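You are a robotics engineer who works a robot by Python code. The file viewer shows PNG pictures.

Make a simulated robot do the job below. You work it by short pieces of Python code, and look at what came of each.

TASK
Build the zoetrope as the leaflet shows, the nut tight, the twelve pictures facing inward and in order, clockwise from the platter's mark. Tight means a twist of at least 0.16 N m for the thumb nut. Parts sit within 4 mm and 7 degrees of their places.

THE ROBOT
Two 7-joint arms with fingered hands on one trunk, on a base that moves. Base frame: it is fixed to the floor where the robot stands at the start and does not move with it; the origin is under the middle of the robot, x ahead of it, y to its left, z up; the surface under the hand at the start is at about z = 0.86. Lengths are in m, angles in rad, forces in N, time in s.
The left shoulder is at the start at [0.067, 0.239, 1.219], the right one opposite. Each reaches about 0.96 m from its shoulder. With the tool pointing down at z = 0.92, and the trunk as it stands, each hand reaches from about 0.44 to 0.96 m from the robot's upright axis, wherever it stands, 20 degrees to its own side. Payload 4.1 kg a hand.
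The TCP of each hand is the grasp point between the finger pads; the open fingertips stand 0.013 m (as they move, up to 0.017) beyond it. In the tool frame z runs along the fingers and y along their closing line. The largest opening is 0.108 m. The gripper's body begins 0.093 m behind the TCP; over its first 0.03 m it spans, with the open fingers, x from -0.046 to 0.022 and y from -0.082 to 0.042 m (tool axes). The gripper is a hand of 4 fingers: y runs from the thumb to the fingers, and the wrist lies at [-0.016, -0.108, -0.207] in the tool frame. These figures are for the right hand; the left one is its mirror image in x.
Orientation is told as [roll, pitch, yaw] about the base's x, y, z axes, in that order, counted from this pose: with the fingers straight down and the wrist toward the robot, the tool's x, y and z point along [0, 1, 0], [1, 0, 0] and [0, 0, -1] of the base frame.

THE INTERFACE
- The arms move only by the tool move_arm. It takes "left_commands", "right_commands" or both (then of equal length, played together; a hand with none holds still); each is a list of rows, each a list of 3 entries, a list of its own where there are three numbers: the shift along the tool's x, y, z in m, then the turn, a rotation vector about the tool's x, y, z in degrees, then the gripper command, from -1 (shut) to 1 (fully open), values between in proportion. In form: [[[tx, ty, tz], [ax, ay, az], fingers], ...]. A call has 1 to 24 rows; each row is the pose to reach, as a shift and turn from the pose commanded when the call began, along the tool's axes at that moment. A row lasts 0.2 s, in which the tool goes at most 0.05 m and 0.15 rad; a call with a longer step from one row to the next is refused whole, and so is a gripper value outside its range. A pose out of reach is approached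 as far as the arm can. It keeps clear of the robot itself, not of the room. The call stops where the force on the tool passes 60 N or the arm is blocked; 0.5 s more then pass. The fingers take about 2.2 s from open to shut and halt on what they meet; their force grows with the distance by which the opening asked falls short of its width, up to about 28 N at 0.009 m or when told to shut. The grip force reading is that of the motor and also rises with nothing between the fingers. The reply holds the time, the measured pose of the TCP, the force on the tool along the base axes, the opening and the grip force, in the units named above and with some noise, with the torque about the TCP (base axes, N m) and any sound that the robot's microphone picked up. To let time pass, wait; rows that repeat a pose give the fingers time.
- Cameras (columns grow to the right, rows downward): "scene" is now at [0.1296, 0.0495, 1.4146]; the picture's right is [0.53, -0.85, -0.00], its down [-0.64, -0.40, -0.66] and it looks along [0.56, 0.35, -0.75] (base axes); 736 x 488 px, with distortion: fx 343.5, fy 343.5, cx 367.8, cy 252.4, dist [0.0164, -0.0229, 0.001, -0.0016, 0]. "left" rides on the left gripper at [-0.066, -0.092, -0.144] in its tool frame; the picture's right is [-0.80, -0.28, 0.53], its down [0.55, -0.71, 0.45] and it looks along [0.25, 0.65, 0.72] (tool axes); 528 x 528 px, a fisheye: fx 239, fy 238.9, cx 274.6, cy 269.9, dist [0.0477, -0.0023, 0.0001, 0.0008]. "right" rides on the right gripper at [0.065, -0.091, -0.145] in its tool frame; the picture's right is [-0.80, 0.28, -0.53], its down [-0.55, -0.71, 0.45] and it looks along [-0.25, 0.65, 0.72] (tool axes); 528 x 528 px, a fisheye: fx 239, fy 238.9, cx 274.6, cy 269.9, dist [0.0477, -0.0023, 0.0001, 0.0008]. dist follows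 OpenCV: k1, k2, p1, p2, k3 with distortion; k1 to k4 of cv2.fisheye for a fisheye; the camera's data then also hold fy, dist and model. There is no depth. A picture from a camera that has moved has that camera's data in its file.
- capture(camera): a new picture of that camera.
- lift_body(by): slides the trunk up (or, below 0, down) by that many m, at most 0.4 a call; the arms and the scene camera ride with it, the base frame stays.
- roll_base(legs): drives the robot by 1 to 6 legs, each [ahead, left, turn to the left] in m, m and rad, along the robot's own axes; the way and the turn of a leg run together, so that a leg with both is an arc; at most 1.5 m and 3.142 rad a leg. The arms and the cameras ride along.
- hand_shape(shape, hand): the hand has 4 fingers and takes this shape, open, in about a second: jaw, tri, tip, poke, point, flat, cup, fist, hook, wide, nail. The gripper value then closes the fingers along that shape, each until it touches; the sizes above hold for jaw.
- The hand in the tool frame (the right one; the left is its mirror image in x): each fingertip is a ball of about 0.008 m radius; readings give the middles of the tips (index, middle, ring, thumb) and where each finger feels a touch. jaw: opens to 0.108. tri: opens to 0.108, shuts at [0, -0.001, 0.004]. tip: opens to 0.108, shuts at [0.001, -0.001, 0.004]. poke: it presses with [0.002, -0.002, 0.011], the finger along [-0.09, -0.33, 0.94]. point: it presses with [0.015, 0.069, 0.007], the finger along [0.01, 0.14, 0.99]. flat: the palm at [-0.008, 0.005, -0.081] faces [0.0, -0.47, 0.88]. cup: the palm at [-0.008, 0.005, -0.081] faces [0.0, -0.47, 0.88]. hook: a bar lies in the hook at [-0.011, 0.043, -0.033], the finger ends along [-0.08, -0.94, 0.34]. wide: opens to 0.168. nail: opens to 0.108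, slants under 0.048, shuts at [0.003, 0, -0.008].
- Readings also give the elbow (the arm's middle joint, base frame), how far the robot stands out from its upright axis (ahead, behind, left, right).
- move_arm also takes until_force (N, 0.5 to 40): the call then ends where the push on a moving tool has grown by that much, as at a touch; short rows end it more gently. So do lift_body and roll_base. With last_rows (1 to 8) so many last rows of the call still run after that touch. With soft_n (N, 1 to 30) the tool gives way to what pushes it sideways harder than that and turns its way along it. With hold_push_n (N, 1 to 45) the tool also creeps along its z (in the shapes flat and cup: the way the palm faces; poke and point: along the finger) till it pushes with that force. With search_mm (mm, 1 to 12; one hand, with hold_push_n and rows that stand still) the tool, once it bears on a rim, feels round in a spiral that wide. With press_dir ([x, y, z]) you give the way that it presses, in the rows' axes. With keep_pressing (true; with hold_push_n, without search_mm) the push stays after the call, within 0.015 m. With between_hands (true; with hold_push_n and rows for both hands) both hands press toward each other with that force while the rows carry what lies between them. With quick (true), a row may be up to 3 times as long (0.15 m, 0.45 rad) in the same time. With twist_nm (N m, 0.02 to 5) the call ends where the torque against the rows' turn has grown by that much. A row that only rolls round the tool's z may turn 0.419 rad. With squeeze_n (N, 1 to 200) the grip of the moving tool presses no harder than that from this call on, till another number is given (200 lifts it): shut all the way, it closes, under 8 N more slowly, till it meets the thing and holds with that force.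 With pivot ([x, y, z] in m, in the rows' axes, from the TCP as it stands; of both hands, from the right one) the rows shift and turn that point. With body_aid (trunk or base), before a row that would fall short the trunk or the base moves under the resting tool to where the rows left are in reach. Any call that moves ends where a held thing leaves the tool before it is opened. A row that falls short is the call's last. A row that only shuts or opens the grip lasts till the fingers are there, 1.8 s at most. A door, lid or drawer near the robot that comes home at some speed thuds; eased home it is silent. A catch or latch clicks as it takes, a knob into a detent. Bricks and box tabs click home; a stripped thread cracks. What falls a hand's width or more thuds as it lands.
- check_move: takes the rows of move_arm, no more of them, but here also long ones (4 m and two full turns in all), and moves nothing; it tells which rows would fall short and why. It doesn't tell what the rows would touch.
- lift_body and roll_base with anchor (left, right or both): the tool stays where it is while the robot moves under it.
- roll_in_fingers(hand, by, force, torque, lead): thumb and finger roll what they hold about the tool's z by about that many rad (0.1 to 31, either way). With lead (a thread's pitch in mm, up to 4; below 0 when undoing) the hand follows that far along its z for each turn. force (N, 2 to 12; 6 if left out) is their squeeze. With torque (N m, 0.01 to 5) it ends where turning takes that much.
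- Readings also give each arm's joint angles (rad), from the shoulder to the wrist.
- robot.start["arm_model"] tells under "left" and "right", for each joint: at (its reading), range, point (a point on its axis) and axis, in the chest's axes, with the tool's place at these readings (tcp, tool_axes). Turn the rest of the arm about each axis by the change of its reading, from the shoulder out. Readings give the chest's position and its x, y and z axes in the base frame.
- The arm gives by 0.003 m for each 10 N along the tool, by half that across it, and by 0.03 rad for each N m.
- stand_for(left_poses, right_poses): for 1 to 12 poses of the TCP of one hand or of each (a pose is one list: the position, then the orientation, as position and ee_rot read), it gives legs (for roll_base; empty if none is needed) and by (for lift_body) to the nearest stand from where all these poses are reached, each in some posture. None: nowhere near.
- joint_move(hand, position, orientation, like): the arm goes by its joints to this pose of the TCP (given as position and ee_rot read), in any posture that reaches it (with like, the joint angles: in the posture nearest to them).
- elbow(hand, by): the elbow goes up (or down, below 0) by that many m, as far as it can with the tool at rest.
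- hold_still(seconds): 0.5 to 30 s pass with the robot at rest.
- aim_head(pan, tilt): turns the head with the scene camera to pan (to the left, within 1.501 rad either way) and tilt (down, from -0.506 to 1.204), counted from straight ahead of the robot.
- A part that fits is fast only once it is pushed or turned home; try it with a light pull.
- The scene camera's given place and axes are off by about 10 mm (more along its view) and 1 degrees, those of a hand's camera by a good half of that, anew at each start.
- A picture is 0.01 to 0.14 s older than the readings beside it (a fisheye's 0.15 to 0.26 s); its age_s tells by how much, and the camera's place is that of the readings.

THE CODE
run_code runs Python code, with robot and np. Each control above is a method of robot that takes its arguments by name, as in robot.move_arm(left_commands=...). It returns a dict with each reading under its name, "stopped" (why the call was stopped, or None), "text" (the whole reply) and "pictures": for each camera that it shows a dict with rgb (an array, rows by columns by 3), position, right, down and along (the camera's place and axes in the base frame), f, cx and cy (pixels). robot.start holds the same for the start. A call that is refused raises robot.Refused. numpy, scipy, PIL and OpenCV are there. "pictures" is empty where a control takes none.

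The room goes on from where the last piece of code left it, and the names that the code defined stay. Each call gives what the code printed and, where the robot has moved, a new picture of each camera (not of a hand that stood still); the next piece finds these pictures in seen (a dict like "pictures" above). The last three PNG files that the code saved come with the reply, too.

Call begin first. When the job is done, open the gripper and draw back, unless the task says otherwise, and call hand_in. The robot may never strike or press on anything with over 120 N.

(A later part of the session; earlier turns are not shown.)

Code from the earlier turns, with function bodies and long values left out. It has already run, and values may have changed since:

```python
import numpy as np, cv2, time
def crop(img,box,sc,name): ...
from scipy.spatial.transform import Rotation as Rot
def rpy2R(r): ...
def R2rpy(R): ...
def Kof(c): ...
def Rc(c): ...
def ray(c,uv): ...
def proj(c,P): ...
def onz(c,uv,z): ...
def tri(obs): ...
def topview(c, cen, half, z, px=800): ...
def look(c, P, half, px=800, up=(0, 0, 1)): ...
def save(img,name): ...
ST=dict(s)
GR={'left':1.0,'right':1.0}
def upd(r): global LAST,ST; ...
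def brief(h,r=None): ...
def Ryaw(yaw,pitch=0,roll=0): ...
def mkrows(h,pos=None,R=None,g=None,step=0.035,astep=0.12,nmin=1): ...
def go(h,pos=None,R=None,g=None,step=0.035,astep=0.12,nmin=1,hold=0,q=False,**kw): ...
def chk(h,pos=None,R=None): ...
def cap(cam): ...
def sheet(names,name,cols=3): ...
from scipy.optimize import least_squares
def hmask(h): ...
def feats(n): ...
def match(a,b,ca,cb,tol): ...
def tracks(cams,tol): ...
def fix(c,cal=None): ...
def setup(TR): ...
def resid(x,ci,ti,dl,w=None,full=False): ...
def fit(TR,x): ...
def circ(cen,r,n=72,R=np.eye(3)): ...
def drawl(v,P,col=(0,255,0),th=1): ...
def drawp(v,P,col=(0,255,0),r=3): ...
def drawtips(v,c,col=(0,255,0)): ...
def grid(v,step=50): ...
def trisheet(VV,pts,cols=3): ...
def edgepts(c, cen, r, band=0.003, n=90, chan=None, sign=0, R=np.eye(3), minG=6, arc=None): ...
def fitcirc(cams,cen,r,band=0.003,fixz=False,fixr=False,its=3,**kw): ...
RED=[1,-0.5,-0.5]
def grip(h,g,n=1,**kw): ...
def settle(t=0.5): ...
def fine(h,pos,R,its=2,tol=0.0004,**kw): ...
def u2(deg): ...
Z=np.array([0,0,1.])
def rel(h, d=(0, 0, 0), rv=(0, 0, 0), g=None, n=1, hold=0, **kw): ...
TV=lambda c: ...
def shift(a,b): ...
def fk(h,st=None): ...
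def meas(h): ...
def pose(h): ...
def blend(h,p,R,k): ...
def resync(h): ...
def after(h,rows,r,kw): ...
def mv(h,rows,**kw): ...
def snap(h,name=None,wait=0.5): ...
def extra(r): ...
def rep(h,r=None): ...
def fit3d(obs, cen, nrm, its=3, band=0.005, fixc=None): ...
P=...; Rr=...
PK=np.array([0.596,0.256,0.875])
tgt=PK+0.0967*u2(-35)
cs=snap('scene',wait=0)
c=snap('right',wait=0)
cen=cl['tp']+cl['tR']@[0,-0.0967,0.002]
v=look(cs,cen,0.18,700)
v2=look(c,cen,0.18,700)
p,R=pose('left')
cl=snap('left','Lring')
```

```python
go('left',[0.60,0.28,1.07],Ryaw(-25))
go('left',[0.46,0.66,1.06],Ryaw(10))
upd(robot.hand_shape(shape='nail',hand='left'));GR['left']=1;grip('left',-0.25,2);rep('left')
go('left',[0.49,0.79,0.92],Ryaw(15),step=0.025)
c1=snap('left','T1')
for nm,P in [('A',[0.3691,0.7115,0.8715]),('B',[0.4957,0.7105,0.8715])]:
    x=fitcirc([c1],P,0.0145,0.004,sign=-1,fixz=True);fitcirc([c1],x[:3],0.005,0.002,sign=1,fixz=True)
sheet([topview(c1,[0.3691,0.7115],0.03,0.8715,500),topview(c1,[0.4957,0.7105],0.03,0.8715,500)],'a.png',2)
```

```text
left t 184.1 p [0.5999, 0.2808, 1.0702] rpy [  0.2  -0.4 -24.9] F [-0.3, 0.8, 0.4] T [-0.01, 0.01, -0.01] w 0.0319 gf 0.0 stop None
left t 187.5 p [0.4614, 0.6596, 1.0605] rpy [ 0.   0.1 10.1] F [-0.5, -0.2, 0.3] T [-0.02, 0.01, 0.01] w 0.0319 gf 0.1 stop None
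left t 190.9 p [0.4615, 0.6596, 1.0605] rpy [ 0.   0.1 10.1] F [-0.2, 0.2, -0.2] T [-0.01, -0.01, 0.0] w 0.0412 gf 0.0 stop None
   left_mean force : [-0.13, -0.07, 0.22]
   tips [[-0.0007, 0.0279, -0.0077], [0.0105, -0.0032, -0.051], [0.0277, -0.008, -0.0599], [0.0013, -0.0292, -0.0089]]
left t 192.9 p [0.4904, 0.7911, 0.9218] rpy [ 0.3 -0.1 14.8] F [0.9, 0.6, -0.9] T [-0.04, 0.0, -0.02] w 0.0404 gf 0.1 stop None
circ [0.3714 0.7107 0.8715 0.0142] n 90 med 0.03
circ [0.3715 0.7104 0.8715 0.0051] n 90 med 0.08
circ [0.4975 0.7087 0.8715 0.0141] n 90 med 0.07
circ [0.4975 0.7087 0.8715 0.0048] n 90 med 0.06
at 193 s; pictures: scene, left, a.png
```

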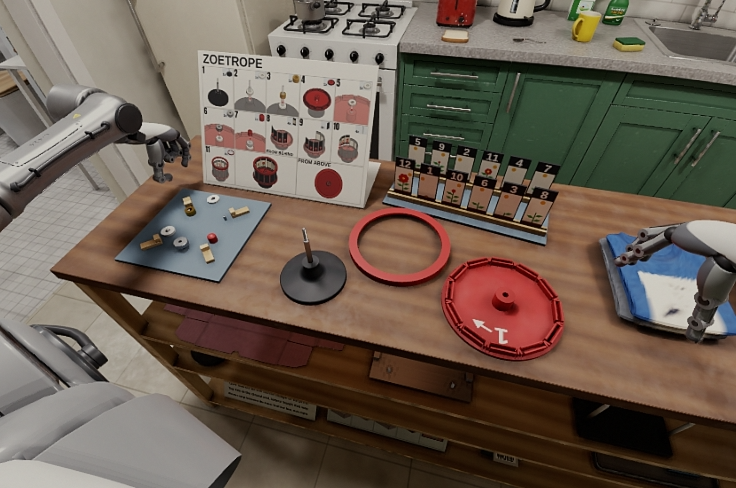

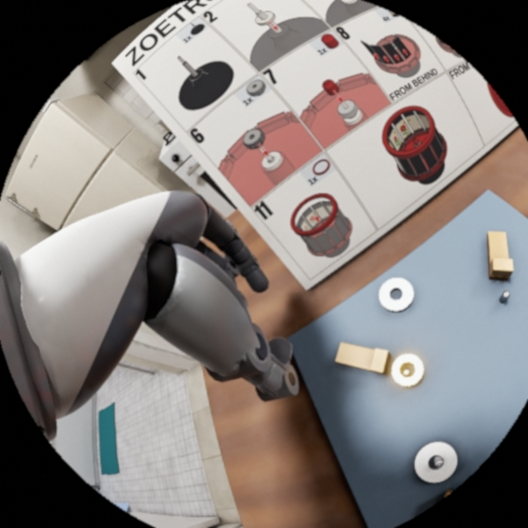

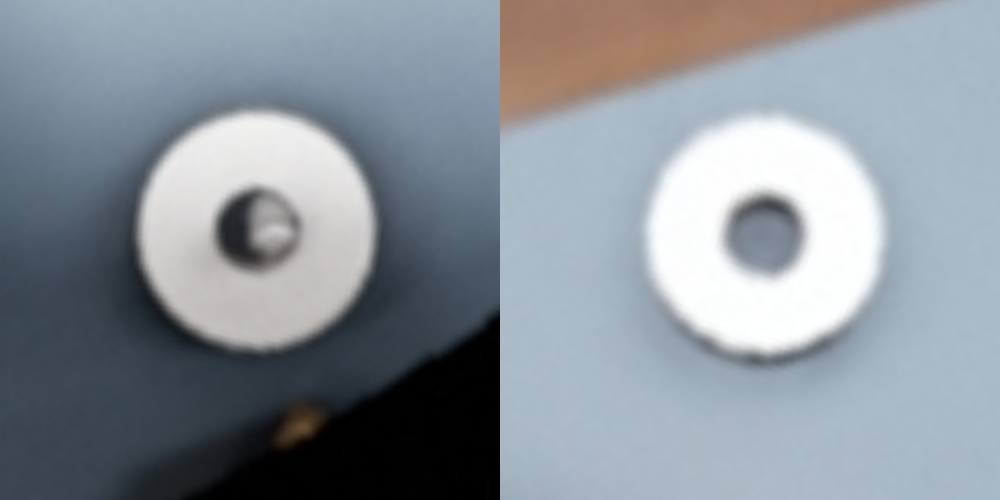

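```python
go('left',[0.47,0.74,0.97],Ryaw(40))
grip('left',-0.29,2)
WB=np.array([0.4965,0.7095,0.8710])
go('left',WB+[0,0,0.06],Ryaw(98))
go('left',WB+[0,0,0.03],Ryaw(98),step=0.01)
c=snap('left');print(c['tp'],pose('left')[0],c['tips'])
x=fitcirc([c],WB,0.0141,0.005,sign=-1,fixz=True);print('rel',c['tR'].T@(x[:3]-c['tp']))
v=look(c,WB,0.07,700,up=-c['down']);drawl(v,circ(x[:3],x[3]))
for t in c['tips'][[0,3]]:
    P=c['tp']+c['tR']@t;Q=P.copy();Q[2]=0.867;drawl(v,[P,Q],(0,255,255));drawl(v,circ(Q,0.007),(0,255,255))
save(v,'a.png')
```

```text
left t 194.6 p [0.4696, 0.74, 0.9706] rpy [-0.1 -0.5 40.3] F [-0.6, 0.7, -0.8] T [0.01, -0.03, 0.05] w 0.0404 gf 0.0 stop None
left t 197.4 p [0.4963, 0.7096, 0.9308] rpy [ 0.3 -0.1 97.8] F [1.0, 0.0, 0.4] T [-0.01, 0.01, -0.01] w 0.0384 gf 0.1 stop None
left t 198.4 p [0.4961, 0.7078, 0.9017] rpy [ 0.2  0.2 97.7] F [0.4, 0.1, -0.4] T [0.02, 0.01, -0.01] w 0.0384 gf 0.0 stop None
[0.4953 0.7088 0.9026] [0.4964 0.7091 0.9012] [[-0.0012  0.0269 -0.0082]
 [ 0.0105 -0.0032 -0.051 ]
 [ 0.0277 -0.008  -0.0599]
 [ 0.0009 -0.0268 -0.0095]]
circ [0.4958 0.7093 0.871  0.0145] n 63 med 0.07
rel [-0.0007  0.0005  0.0316]
at 199 s; pictures: scene, left, a.png
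```

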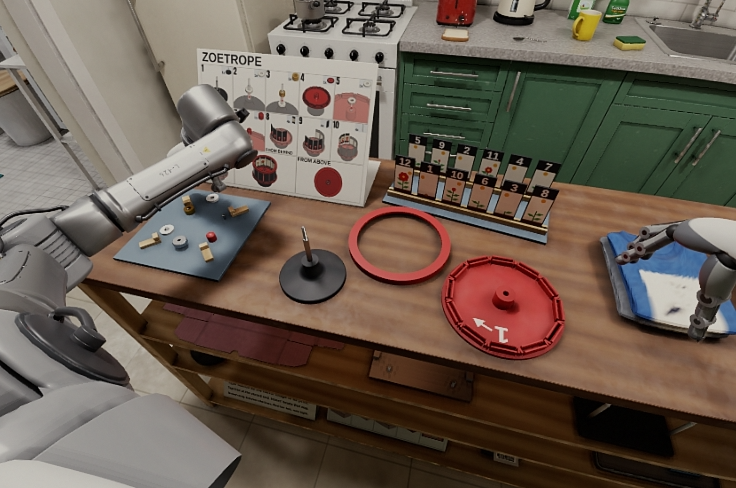

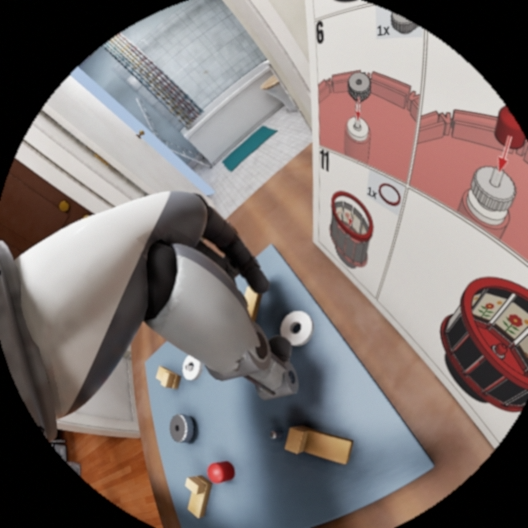

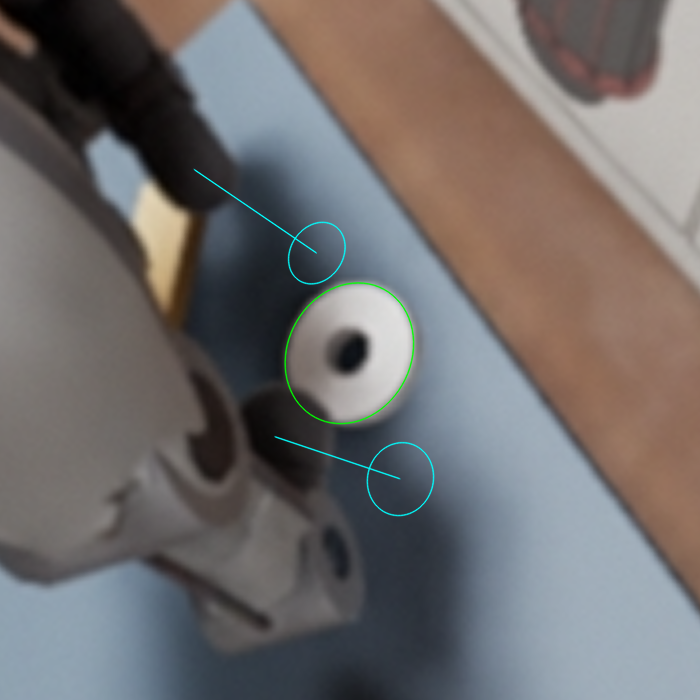

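```python
p,R=pose('left')
go('left',[p[0],p[1],0.871],step=0.005,until_force=4)
r=grip('left',GR['left'],6,hold_push_n=3);rep('left')
r=grip('left',-1,3,hold_push_n=3,squeeze_n=5);rep('left')
c=snap('left',wait=0);im1=look(c,c['tp'],0.045,600,up=-c['down'])['rgb']
rel('left',[0,0,0.024],n=3,hold=1);rep('left')
c=snap('left');im2=look(c,c['tp'],0.045,600,up=-c['down'])['rgb']
cs=snap('scene',wait=0);sheet([im1,im2,look(cs,c['tp'],0.06,600)['rgb']],'a.png',3)
```

```text
left t 200.6 p [0.4948, 0.7098, 0.8701] rpy [ 0.2  0.2 97.7] F [-0.1, -0.3, 0.2] T [0.02, 0.05, -0.02] w 0.0384 gf 0.0 stop None
left t 202.0 p [0.4962, 0.7094, 0.8692] rpy [ 0.  -0.1 97.6] F [0.1, 0.5, 3.2] T [0.09, 0.01, 0.0] w 0.038 gf 0.0 stop None
   left_mean force : [0.22, 0.09, 2.36]
   left_touch : [[-0.0059, 0.0246, 0.0007], None, None, None]
   tips [[-0.001, 0.0264, -0.0079], [0.0105, -0.0032, -0.051], [0.0277, -0.008, -0.0599], [0.0009, -0.0268, -0.0095]]
left t 203.1 p [0.4967, 0.7096, 0.8689] rpy [ 0.1 -0.1 97.6] F [0.1, 1.0, 2.0] T [0.04, -0.01, 0.0] w 0.0219 gf 5.3 stop None
   left_mean force : [-0.03, 1.16, 2.85]
   left_touch : [[-0.0039, 0.0163, -0.0024], None, None, [0.0003, -0.0125, -0.0042]]
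   tips [[-0.0022, 0.0202, -0.0086], [0.0105, -0.0032, -0.051], [0.0277, -0.008, -0.0599], [-0.0008, -0.018, -0.0095]]
left t 204.3 p [0.4961, 0.7103, 0.8927] rpy [ 0.1  0.2 97.6] F [-0.5, -0.2, 0.6] T [0.0, 0.02, -0.05] w 0.0191 gf 3.2 stop None
   left_touch : [[0.0015, 0.0139, -0.001], None, None, [0.002, -0.0103, -0.0008]]
   tips [[-0.0023, 0.0184, -0.0076], [0.0105, -0.0032, -0.058], [0.0269, -0.0063, -0.0667], [-0.0009, -0.0171, -0.0092]]
at 205 s; pictures: scene, left, a.png
```

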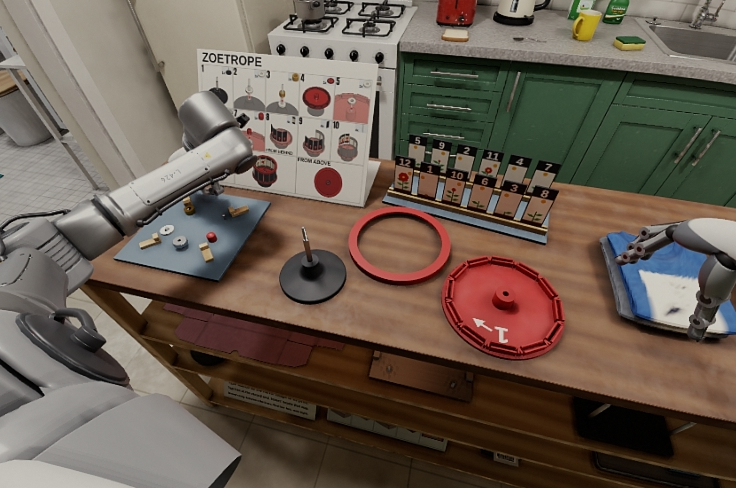

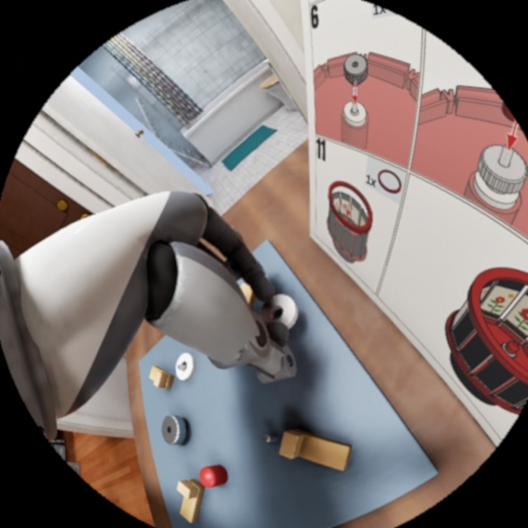

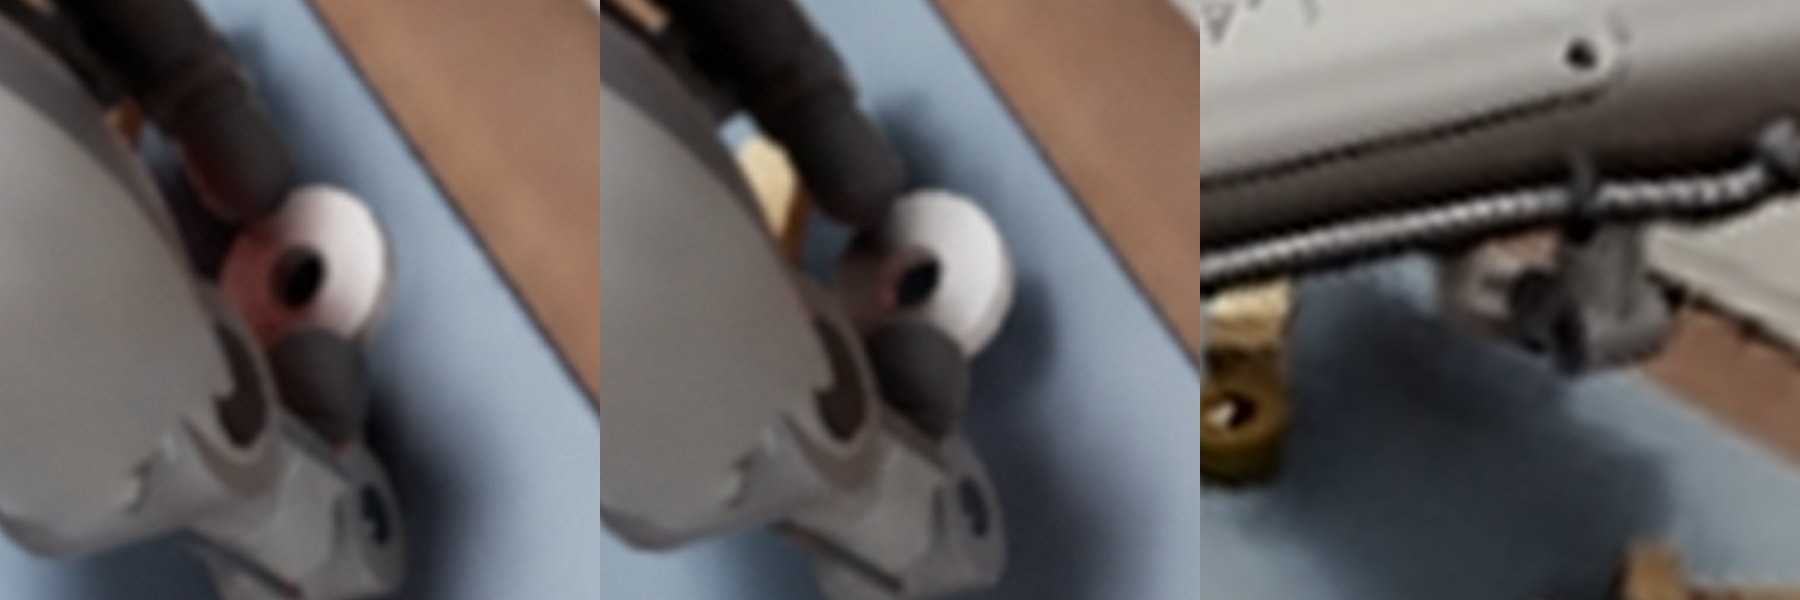

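```python
ims=[]
for i in range(3):
    settle(1.0);rep('left');c=snap('left',wait=0);ims.append(look(c,c['tp'],0.03,600,up=-c['down'])['rgb'])
sheet(ims,'a.png',3)
```

```text
left t 205.8 p [0.4961, 0.7101, 0.8926] rpy [ 0.1  0.2 97.6] F [-0.2, -0.1, 0.0] T [0.01, 0.0, 0.0] w 0.0191 gf 3.5 stop None
   left_mean force : [-0.17, 0.14, 0.1]
   left_touch : [[0.0016, 0.0149, -0.0018], None, None, [0.0017, -0.0113, -0.0009]]
   tips [[-0.0023, 0.0184, -0.0076], [0.0105, -0.0032, -0.058], [0.0269, -0.0063, -0.0667], [-0.0009, -0.0171, -0.0092]]
left t 206.8 p [0.4961, 0.7102, 0.8926] rpy [ 0.1  0.2 97.6] F [0.2, 0.7, -0.3] T [-0.01, -0.02, -0.01] w 0.0191 gf 3.0 stop None
   left_mean force : [-0.23, -0.18, 0.14]
   left_touch : [[0.0023, 0.0149, -0.0009], None, None, [0.0018, -0.0114, -0.0006]]
   tips [[-0.0023, 0.0184, -0.0076], [0.0105, -0.0032, -0.058], [0.0269, -0.0063, -0.0667], [-0.0009, -0.0171, -0.0092]]
left t 207.8 p [0.4961, 0.7102, 0.8926] rpy [ 0.1  0.2 97.6] F [0.5, -0.1, -0.6] T [-0.01, 0.01, 0.02] w 0.0191 gf 3.0 stop None
   left_mean force : [-0.14, 0.01, -0.09]
   left_touch : [[0.0014, 0.0159, -0.0011], None, None, [0.002, -0.0115, -0.0012]]
   tips [[-0.0023, 0.0184, -0.0076], [0.0105, -0.0032, -0.058], [0.0269, -0.0063, -0.0667], [-0.0009, -0.0171, -0.0092]]
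at 208 s; pictures: scene, a.png
```

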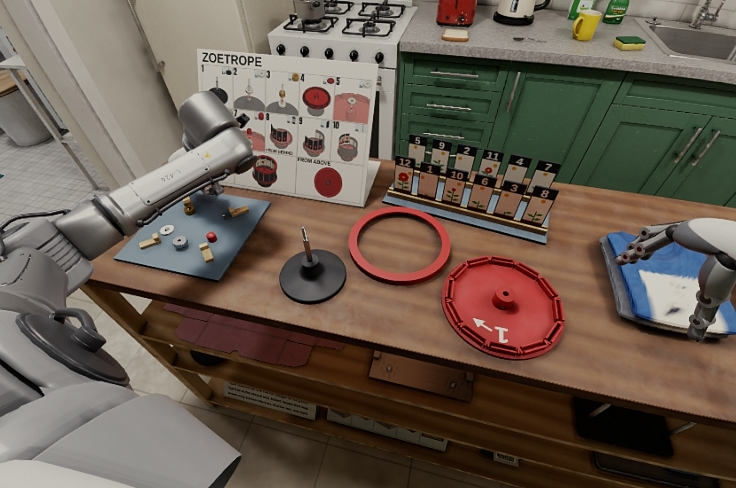

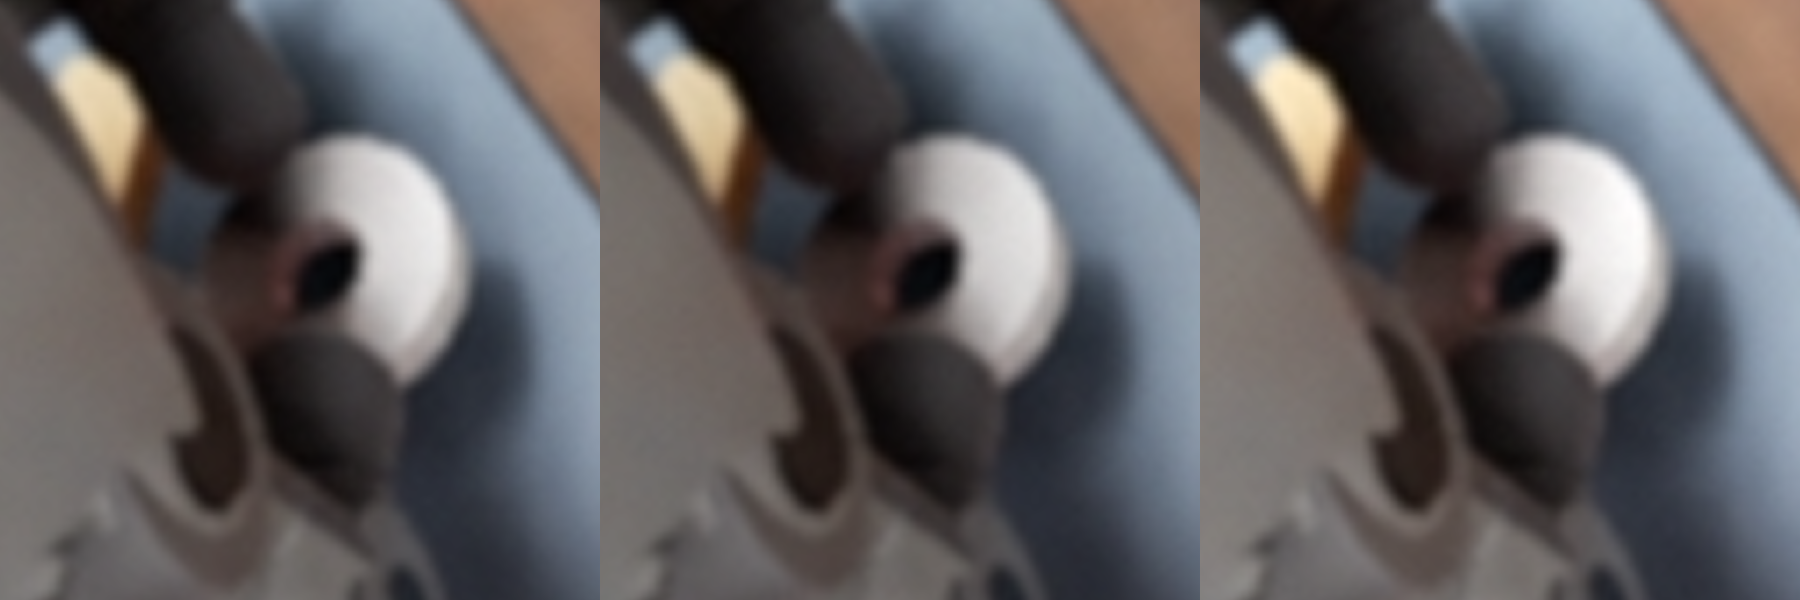

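```python
p,R=pose('left')
go('left',[0.47,0.69,0.97],step=0.012)
go('left',[0.45,0.60,1.04],Ryaw(20),step=0.02,astep=0.08)
SP=np.array([0.438,0.365,0.994])
go('left',SP+[0,0,0.04],Ryaw(10),step=0.02);rep('left')
for P,R in [([0.56,0.28,1.04],Ryaw(60,-60)),([0.56,0.28,1.04],Ryaw(55,-45)),([0.58,0.27,1.03],Ryaw(50,-50))]:
    chk('right',P,R)
```

```text
left t 209.7 p [0.4701, 0.6896, 0.9686] rpy [ 0.1  0.1 97.6] F [0.4, 0.0, -0.8] T [-0.03, -0.01, 0.01] w 0.0191 gf 2.7 stop None
left t 213.5 p [0.4501, 0.6, 1.0403] rpy [ 0.   0.  20.6] F [0.4, 0.6, 0.2] T [0.01, 0.0, 0.0] w 0.0182 gf 3.0 stop None
!! off by [0.0042 0.062  0.0005] [-0.4  0.   2.9]
left t 216.2 p [0.4422, 0.427, 1.0345] rpy [-0.4  0.1 12.9] F [-1.3, 0.1, 0.6] T [0.0, -0.01, 0.01] w 0.0174 gf 2.8 stop None
left t 216.2 p [0.4422, 0.427, 1.0345] rpy [-0.4  0.1 12.9] F [-1.3, 0.1, 0.6] T [0.0, -0.01, 0.01] w 0.0174 gf 2.8 stop None
   left_touch : [[0.0011, 0.0133, -0.0003], None, None, [0.0005, -0.0119, -0.0007]]
   left hand out of reach, approached as far as the arm can : row 9 (row 9: joint 1, 4 at its end (1 is at the shoulder); short by 0.004 m and 0.0 rad)
   tips [[-0.0021, 0.0164, -0.0078], [0.011, -0.0023, -0.0579], [0.027, -0.0068, -0.0664], [-0.0013, -0.0173, -0.0086]]
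every row is in reach
right fingertips at the last pose, as now bent (base frame): [[0.571, 0.314, 1.092], [0.587, 0.305, 1.093], [0.601, 0.293, 1.095], [0.553, 0.252, 0.987]]
every row is in reach
right fingertips at the last pose, as now bent (base frame): [[0.581, 0.323, 1.081], [0.596, 0.313, 1.082], [0.61, 0.3, 1.085], [0.543, 0.242, 0.996]]
every row is in reach
right fingertips at the last pose, as now bent (base frame): [[0.602, 0.308, 1.075], [0.617, 0.297, 1.076], [0.629, 0.283, 1.078], [0.563, 0.237, 0.983]]
at 216 s; pictures: scene, left
```

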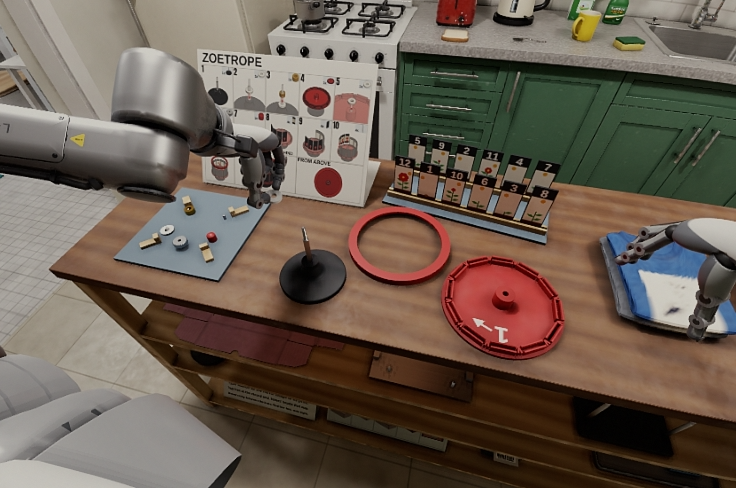

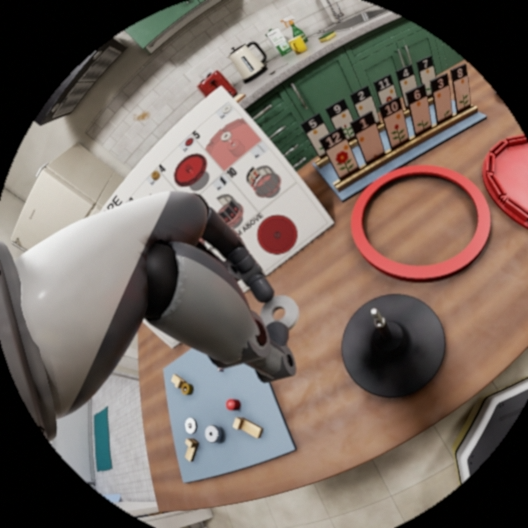

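```python
chk('left',SP+[0,0,0.03],Ryaw(-35))
go('left',[0.44,0.44,1.03],Ryaw(-35),step=0.02,astep=0.08)
go('left',SP+[0,0,0.03],Ryaw(-35),step=0.02);rep('left');print(ST['left_joint angles'])
go('right',[0.56,0.05,1.08],Ryaw(55,-40))
go('right',[0.57,0.25,1.04],Ryaw(60,-55));print(ST['right_joint angles'])
c=snap('right');cl=snap('left',wait=0)
sheet([look(c,SP+[0,0,0.012],0.04,700)['rgb'],look(cl,SP+[0,0,0.012],0.04,700,up=-cl['down'])['rgb']],'a.png',2)
```

```text
every row is in reach
left fingertips at the last pose, as now bent (base frame): [[0.451, 0.354, 1.031], [0.441, 0.375, 1.081], [0.449, 0.391, 1.09], [0.424, 0.375, 1.031]]
left t 218.9 p [0.4405, 0.4414, 1.0316] rpy [  0.    0.1 -35.4] F [-1.0, 0.1, -0.3] T [0.0, -0.01, 0.04] w 0.0168 gf 3.0 stop None
left t 220.9 p [0.4398, 0.3654, 1.0229] rpy [  0.1   0.  -35.1] F [-0.4, 1.0, 0.1] T [-0.01, -0.01, -0.01] w 0.0166 gf 3.5 stop None
left t 220.9 p [0.4398, 0.3654, 1.0229] rpy [  0.1   0.  -35.1] F [-0.4, 1.0, 0.1] T [-0.01, -0.01, -0.01] w 0.0166 gf 3.5 stop None
   left_touch : [[-0.0001, 0.0144, -0.0005], None, None, [-0.0005, -0.0119, 0.0006]]
   tips [[-0.0015, 0.0185, -0.0069], [0.0102, -0.0044, -0.0575], [0.027, -0.0074, -0.0655], [-0.0009, -0.0169, -0.0083]]
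[-0.763, 1.805, 0.602, 2.468, 1.405, -0.658, 0.337]
right t 223.6 p [0.5622, 0.0499, 1.0769] rpy [  0.4 -40.   54.8] F [-0.5, -0.5, -0.1] T [-0.02, -0.02, 0.01] w 0.1079 gf 0.0 stop None
right t 226.0 p [0.5696, 0.2534, 1.0421] rpy [  0.3 -55.1  59.9] F [0.0, 0.4, 1.1] T [-0.01, 0.0, 0.03] w 0.1079 gf 0.0 stop None
[0.92, 0.318, -0.876, 1.763, -2.848, 0.414, -2.498]
at 227 s; pictures: scene, right, left, a.png
```

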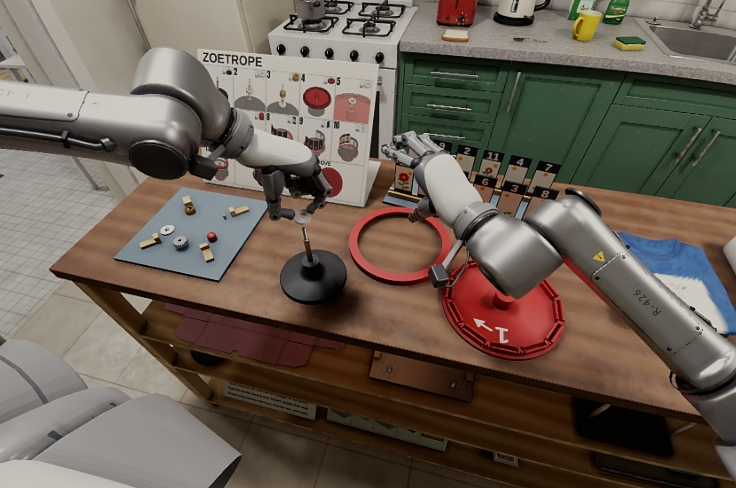

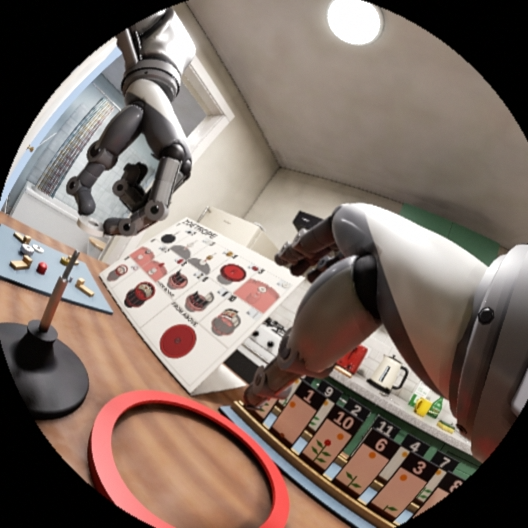

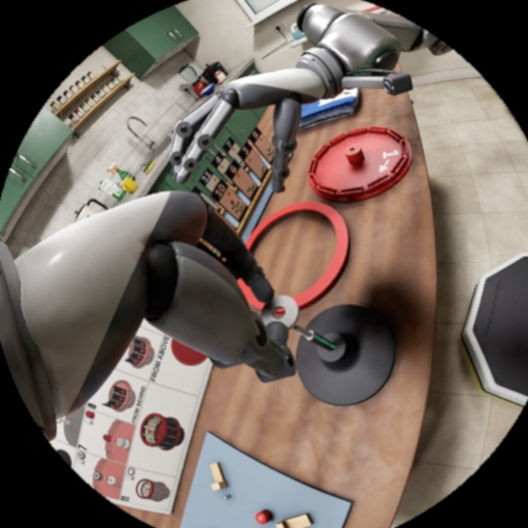

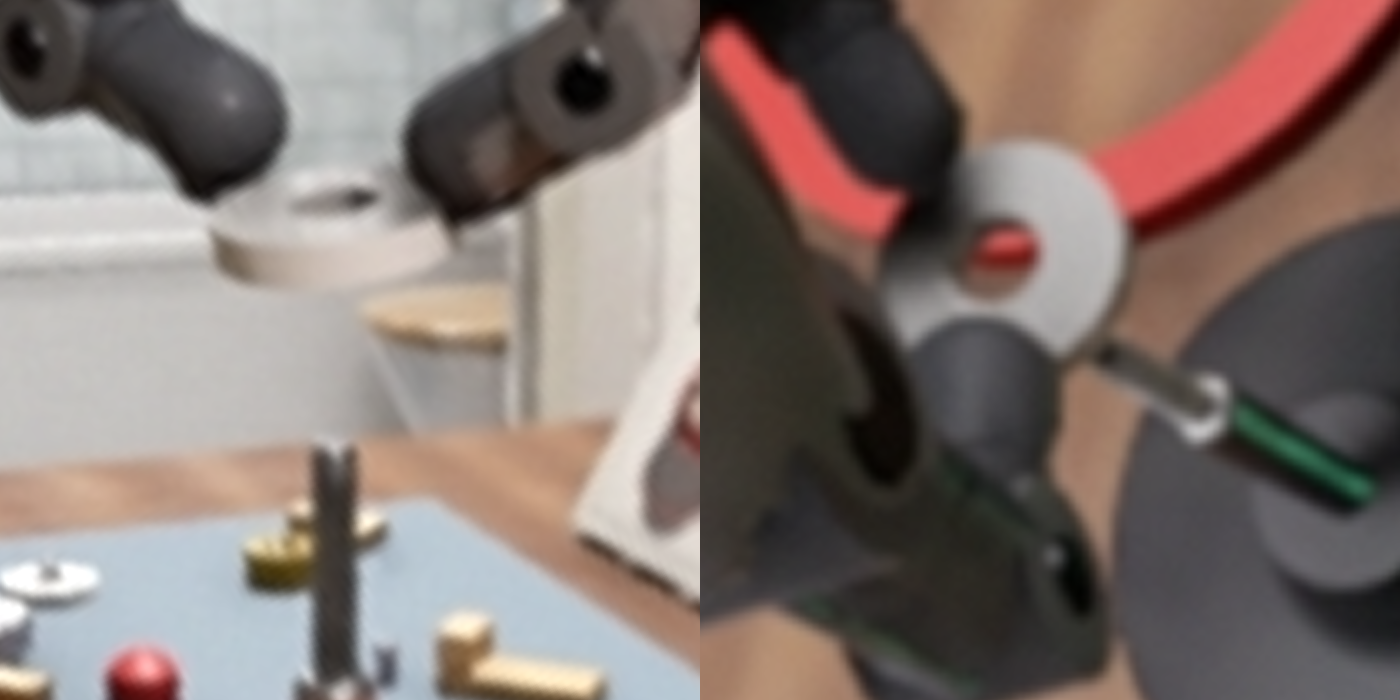

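```python
VV={'r':look(c,SP+[0,0,0.012],0.04,700),'l':look(cl,SP+[0,0,0.012],0.04,700,up=-cl['down'])}
H=trisheet(VV,[(335,198),(1000,258)],2);T=trisheet(VV,[(334,445),(1103,352)],2);S_=trisheet(VV,[(334,692),(1205,408)],2)
print(H-T,cl['tR'].T@(H-cl['tp']))
d=T-H;d[2]=-0.018
rel('left',d,n=4)
def duo(P,half=0.03,px=600,name='a.png',sc=False):
    global VV,cr,cl
    cr=snap('right');cl=snap('left',wait=0)
    VV={'r':look(cr,P,half,px),'l':look(cl,P,half,px,up=-cl['down'])}
    if sc: VV['s']=look(snap('scene',wait=0),P,half*1.5,px)
    sheet([v['rgb'] for v in VV.values()],name,len(VV))
duo(SP)
```

```text
[0.4363 0.359  1.0243] [[1.8, -1.4], [2.2, 1.1]]
[0.4368 0.3622 0.996 ] [[6.4, -4.2], [6.7, 2.9]]
[0.4369 0.362  0.9665] [[7.2, -4.2], [6.8, 2.6]]
[-0.0005 -0.0032  0.0283] [-0.0055  0.0001 -0.0009]
at 228 s; pictures: scene, left, a.png
```

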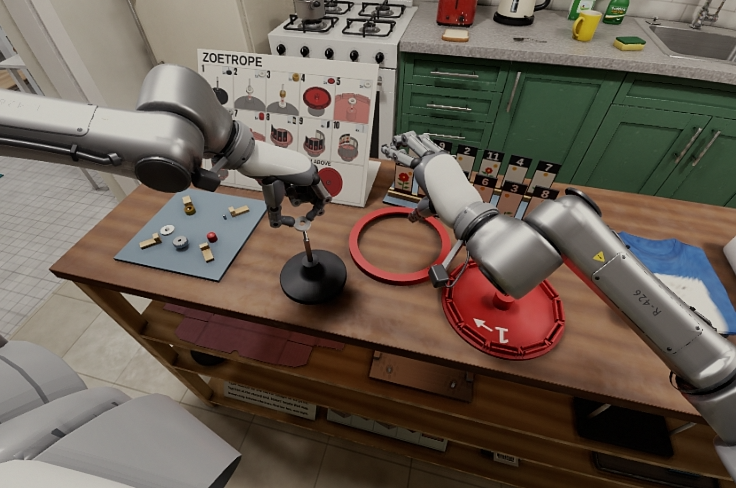

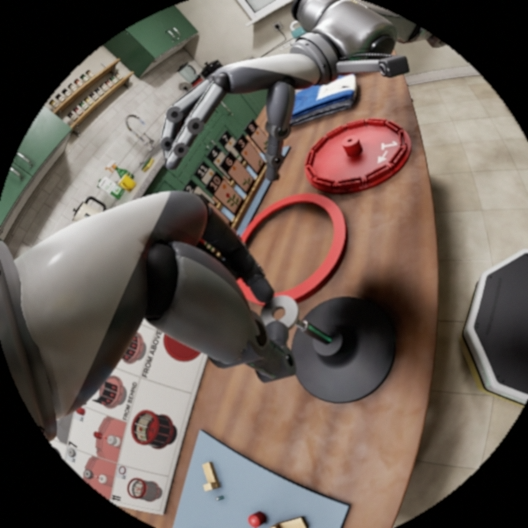

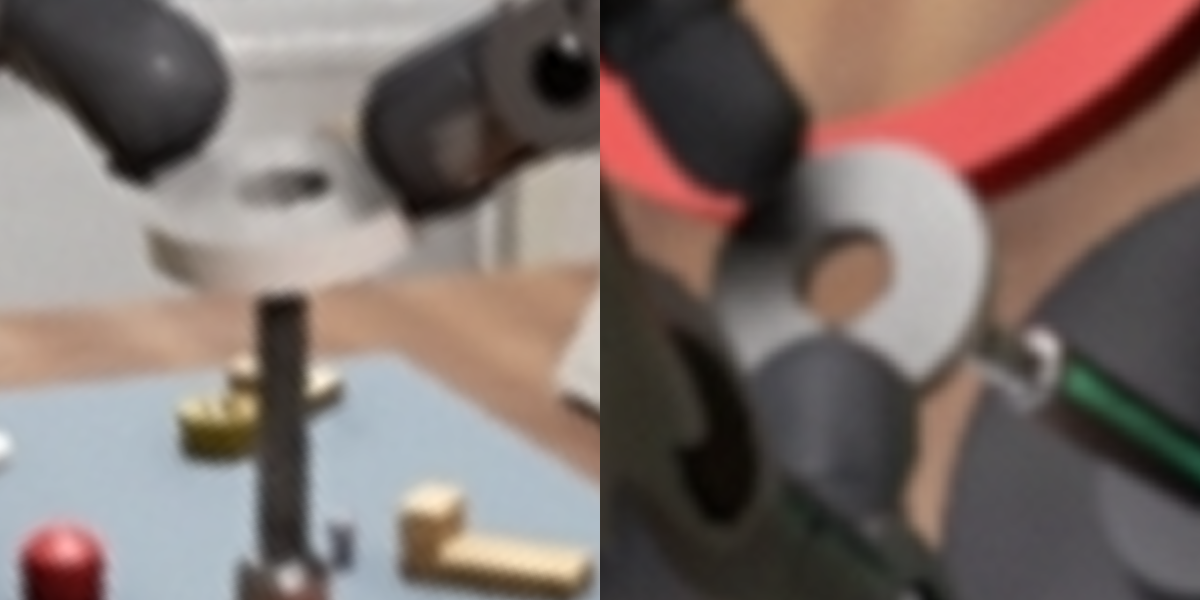

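```python
rel('left',[0,0,-0.014],n=5);rep('left')
duo(SP-[0,0,0.008])
```

```text
left t 229.9 p [0.4399, 0.3678, 0.9913] rpy [ -0.1   0.1 -35.1] F [-0.1, -0.2, 0.2] T [0.01, 0.0, -0.02] w 0.0173 gf 2.7 stop None
   left_touch : [[-0.0014, 0.0137, 0.0004], None, None, [-0.0002, -0.0126, -0.0006]]
   tips [[-0.0017, 0.0178, -0.0072], [0.01, -0.0027, -0.0573], [0.027, -0.0074, -0.0655], [-0.0007, -0.0165, -0.0089]]
at 230 s; pictures: scene, left, a.png
```

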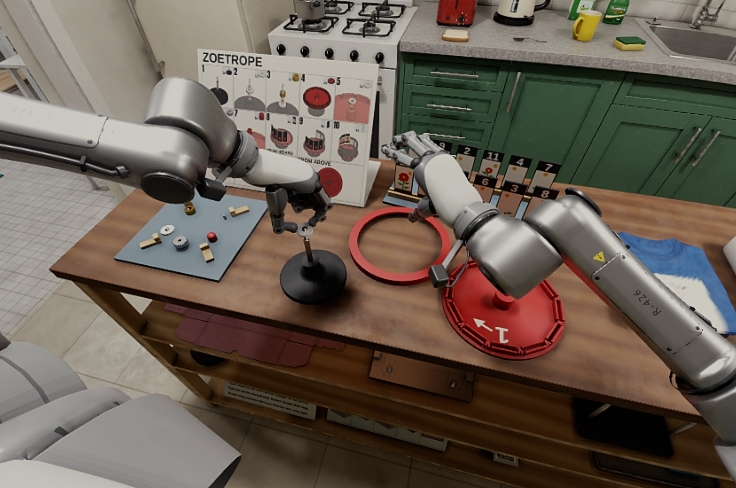

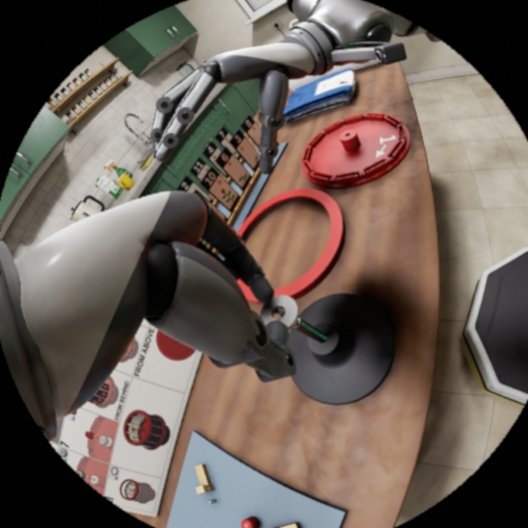

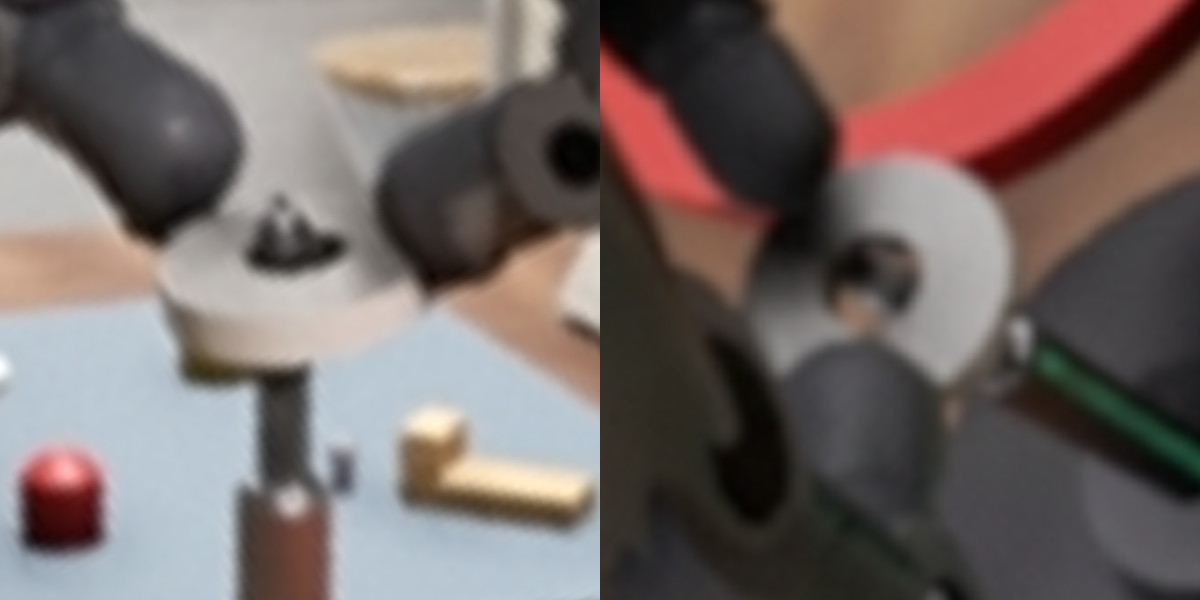

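```python
H=trisheet(VV,[(296,252),(873,282)],2);T=trisheet(VV,[(282,207),(850,262)],2)
d=T-H;print(d);d[2]=-0.015
rel('left',d,n=5);rep('left')
r=rel('left',[0,0,-0.014],n=10,until_force=2.5);rep('left')
duo(SP-[0,0,0.025],0.04)
```

```text
[0.4378 0.3648 0.9911] [[1.7, -1.4], [2.1, 0.9]]
[0.4368 0.3643 0.9962] [[5.9, -4.8], [7.4, 3.0]]
[-0.001  -0.0005  0.0051]
left t 231.9 p [0.4385, 0.3684, 0.9767] rpy [  0.1   0.1 -35.2] F [-0.2, -0.1, -0.7] T [0.0, -0.01, 0.02] w 0.0161 gf 3.0 stop None
   left_touch : [[-0.0017, 0.0139, 0.0003], None, None, [-0.0005, -0.0119, -0.0003]]
   tips [[-0.0017, 0.0178, -0.0072], [0.01, -0.0027, -0.0573], [0.027, -0.0074, -0.0655], [-0.0009, -0.017, -0.0081]]
left t 234.4 p [0.439, 0.3684, 0.9612] rpy [  0.1   0.1 -35.2] F [0.3, -0.1, -0.5] T [-0.03, -0.01, -0.01] w 0.0168 gf 2.8 stop None
   left_touch : [[-0.0016, 0.014, 0.0005], None, None, [-0.0002, -0.0123, 0.0001]]
   tips [[-0.0017, 0.0178, -0.0072], [0.01, -0.0027, -0.0573], [0.027, -0.0074, -0.0655], [-0.0015, -0.0166, -0.0094]]
at 235 s; pictures: scene, left, a.png
```

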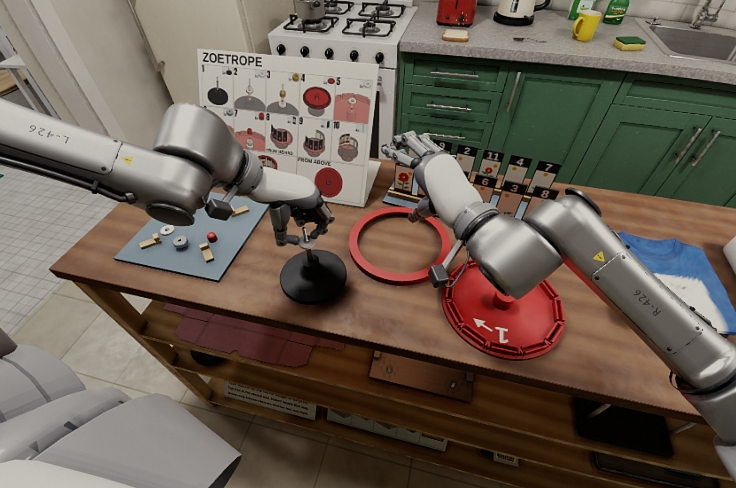

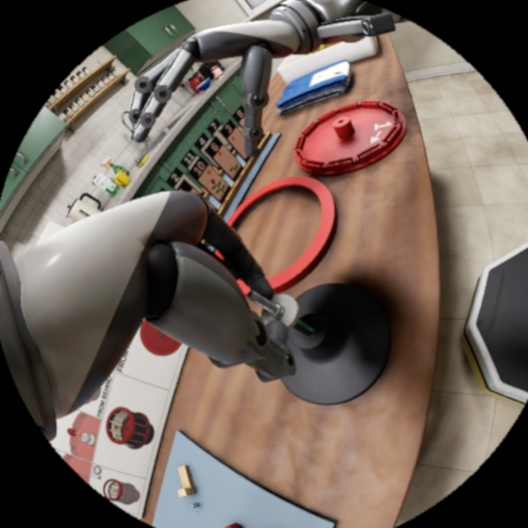

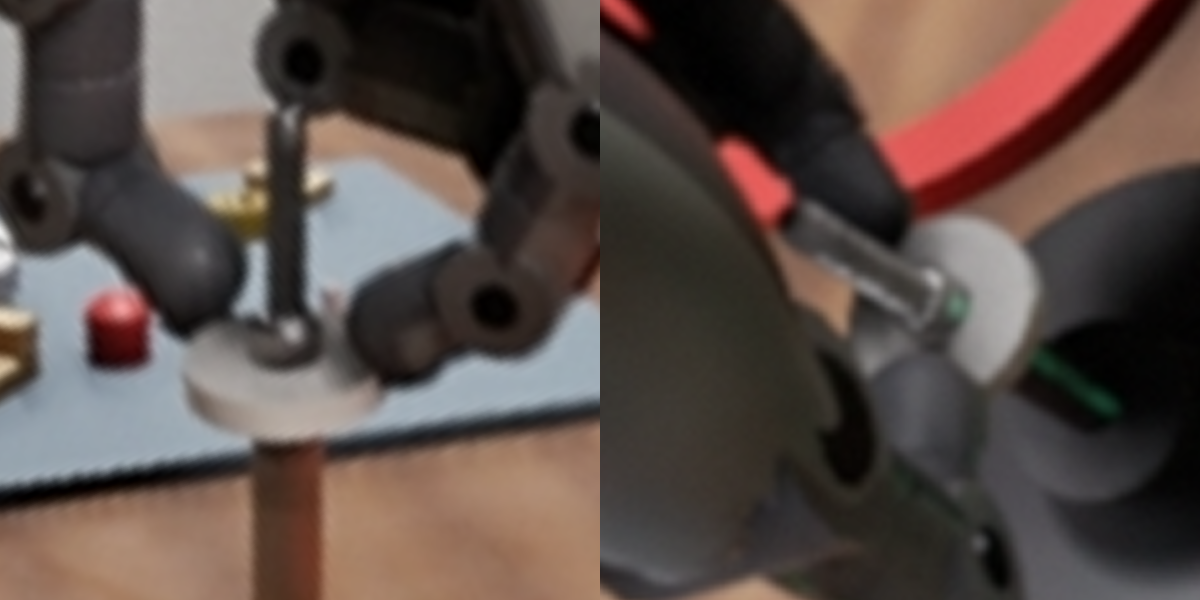

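```python
r=rel('left',[0,0,-0.030],n=12,until_force=2.5);rep('left')
duo(SP-[0,0,0.04],0.06,name='b.png')
grip('left',-0.25,2);rep('left')
duo(SP-[0,0,0.05],0.06)
```

```text
left t 236.4 p [0.4389, 0.369, 0.9528] rpy [ -0.2   0.1 -35.1] F [1.0, 0.7, -0.9] T [0.02, 0.01, 0.0] w 0.0169 gf 3.6 stop stopped in row 5 (left hand): the force on the tool changed by as much as was asked; the commanded pose now lies on the row's line, as far along as the tool got
   left_touch : [[-0.0004, 0.0143, 0.0006], None, None, [-0.0003, -0.0113, 0.0001]]
   stopped in row 5 (left hand) : the force on the tool changed by as much as was asked; the commanded pose now lies on the row's line, as far along as the tool got
   tips [[-0.0017, 0.0178, -0.0072], [0.0098, -0.003, -0.0576], [0.027, -0.0074, -0.0655], [-0.0007, -0.0162, -0.0082]]
left t 238.6 p [0.4386, 0.3689, 0.953] rpy [ -0.1   0.  -35.1] F [0.0, 0.4, -0.3] T [0.0, 0.0, 0.01] w 0.039 gf 0.0 stop None
   left_mean force : [0.4, 0.07, -0.05]
   tips [[0.0002, 0.0283, -0.007], [0.0094, -0.0047, -0.0514], [0.0267, -0.0073, -0.0601], [0.0013, -0.0297, -0.0088]]
at 239 s; pictures: scene, left, b.png, a.png
```

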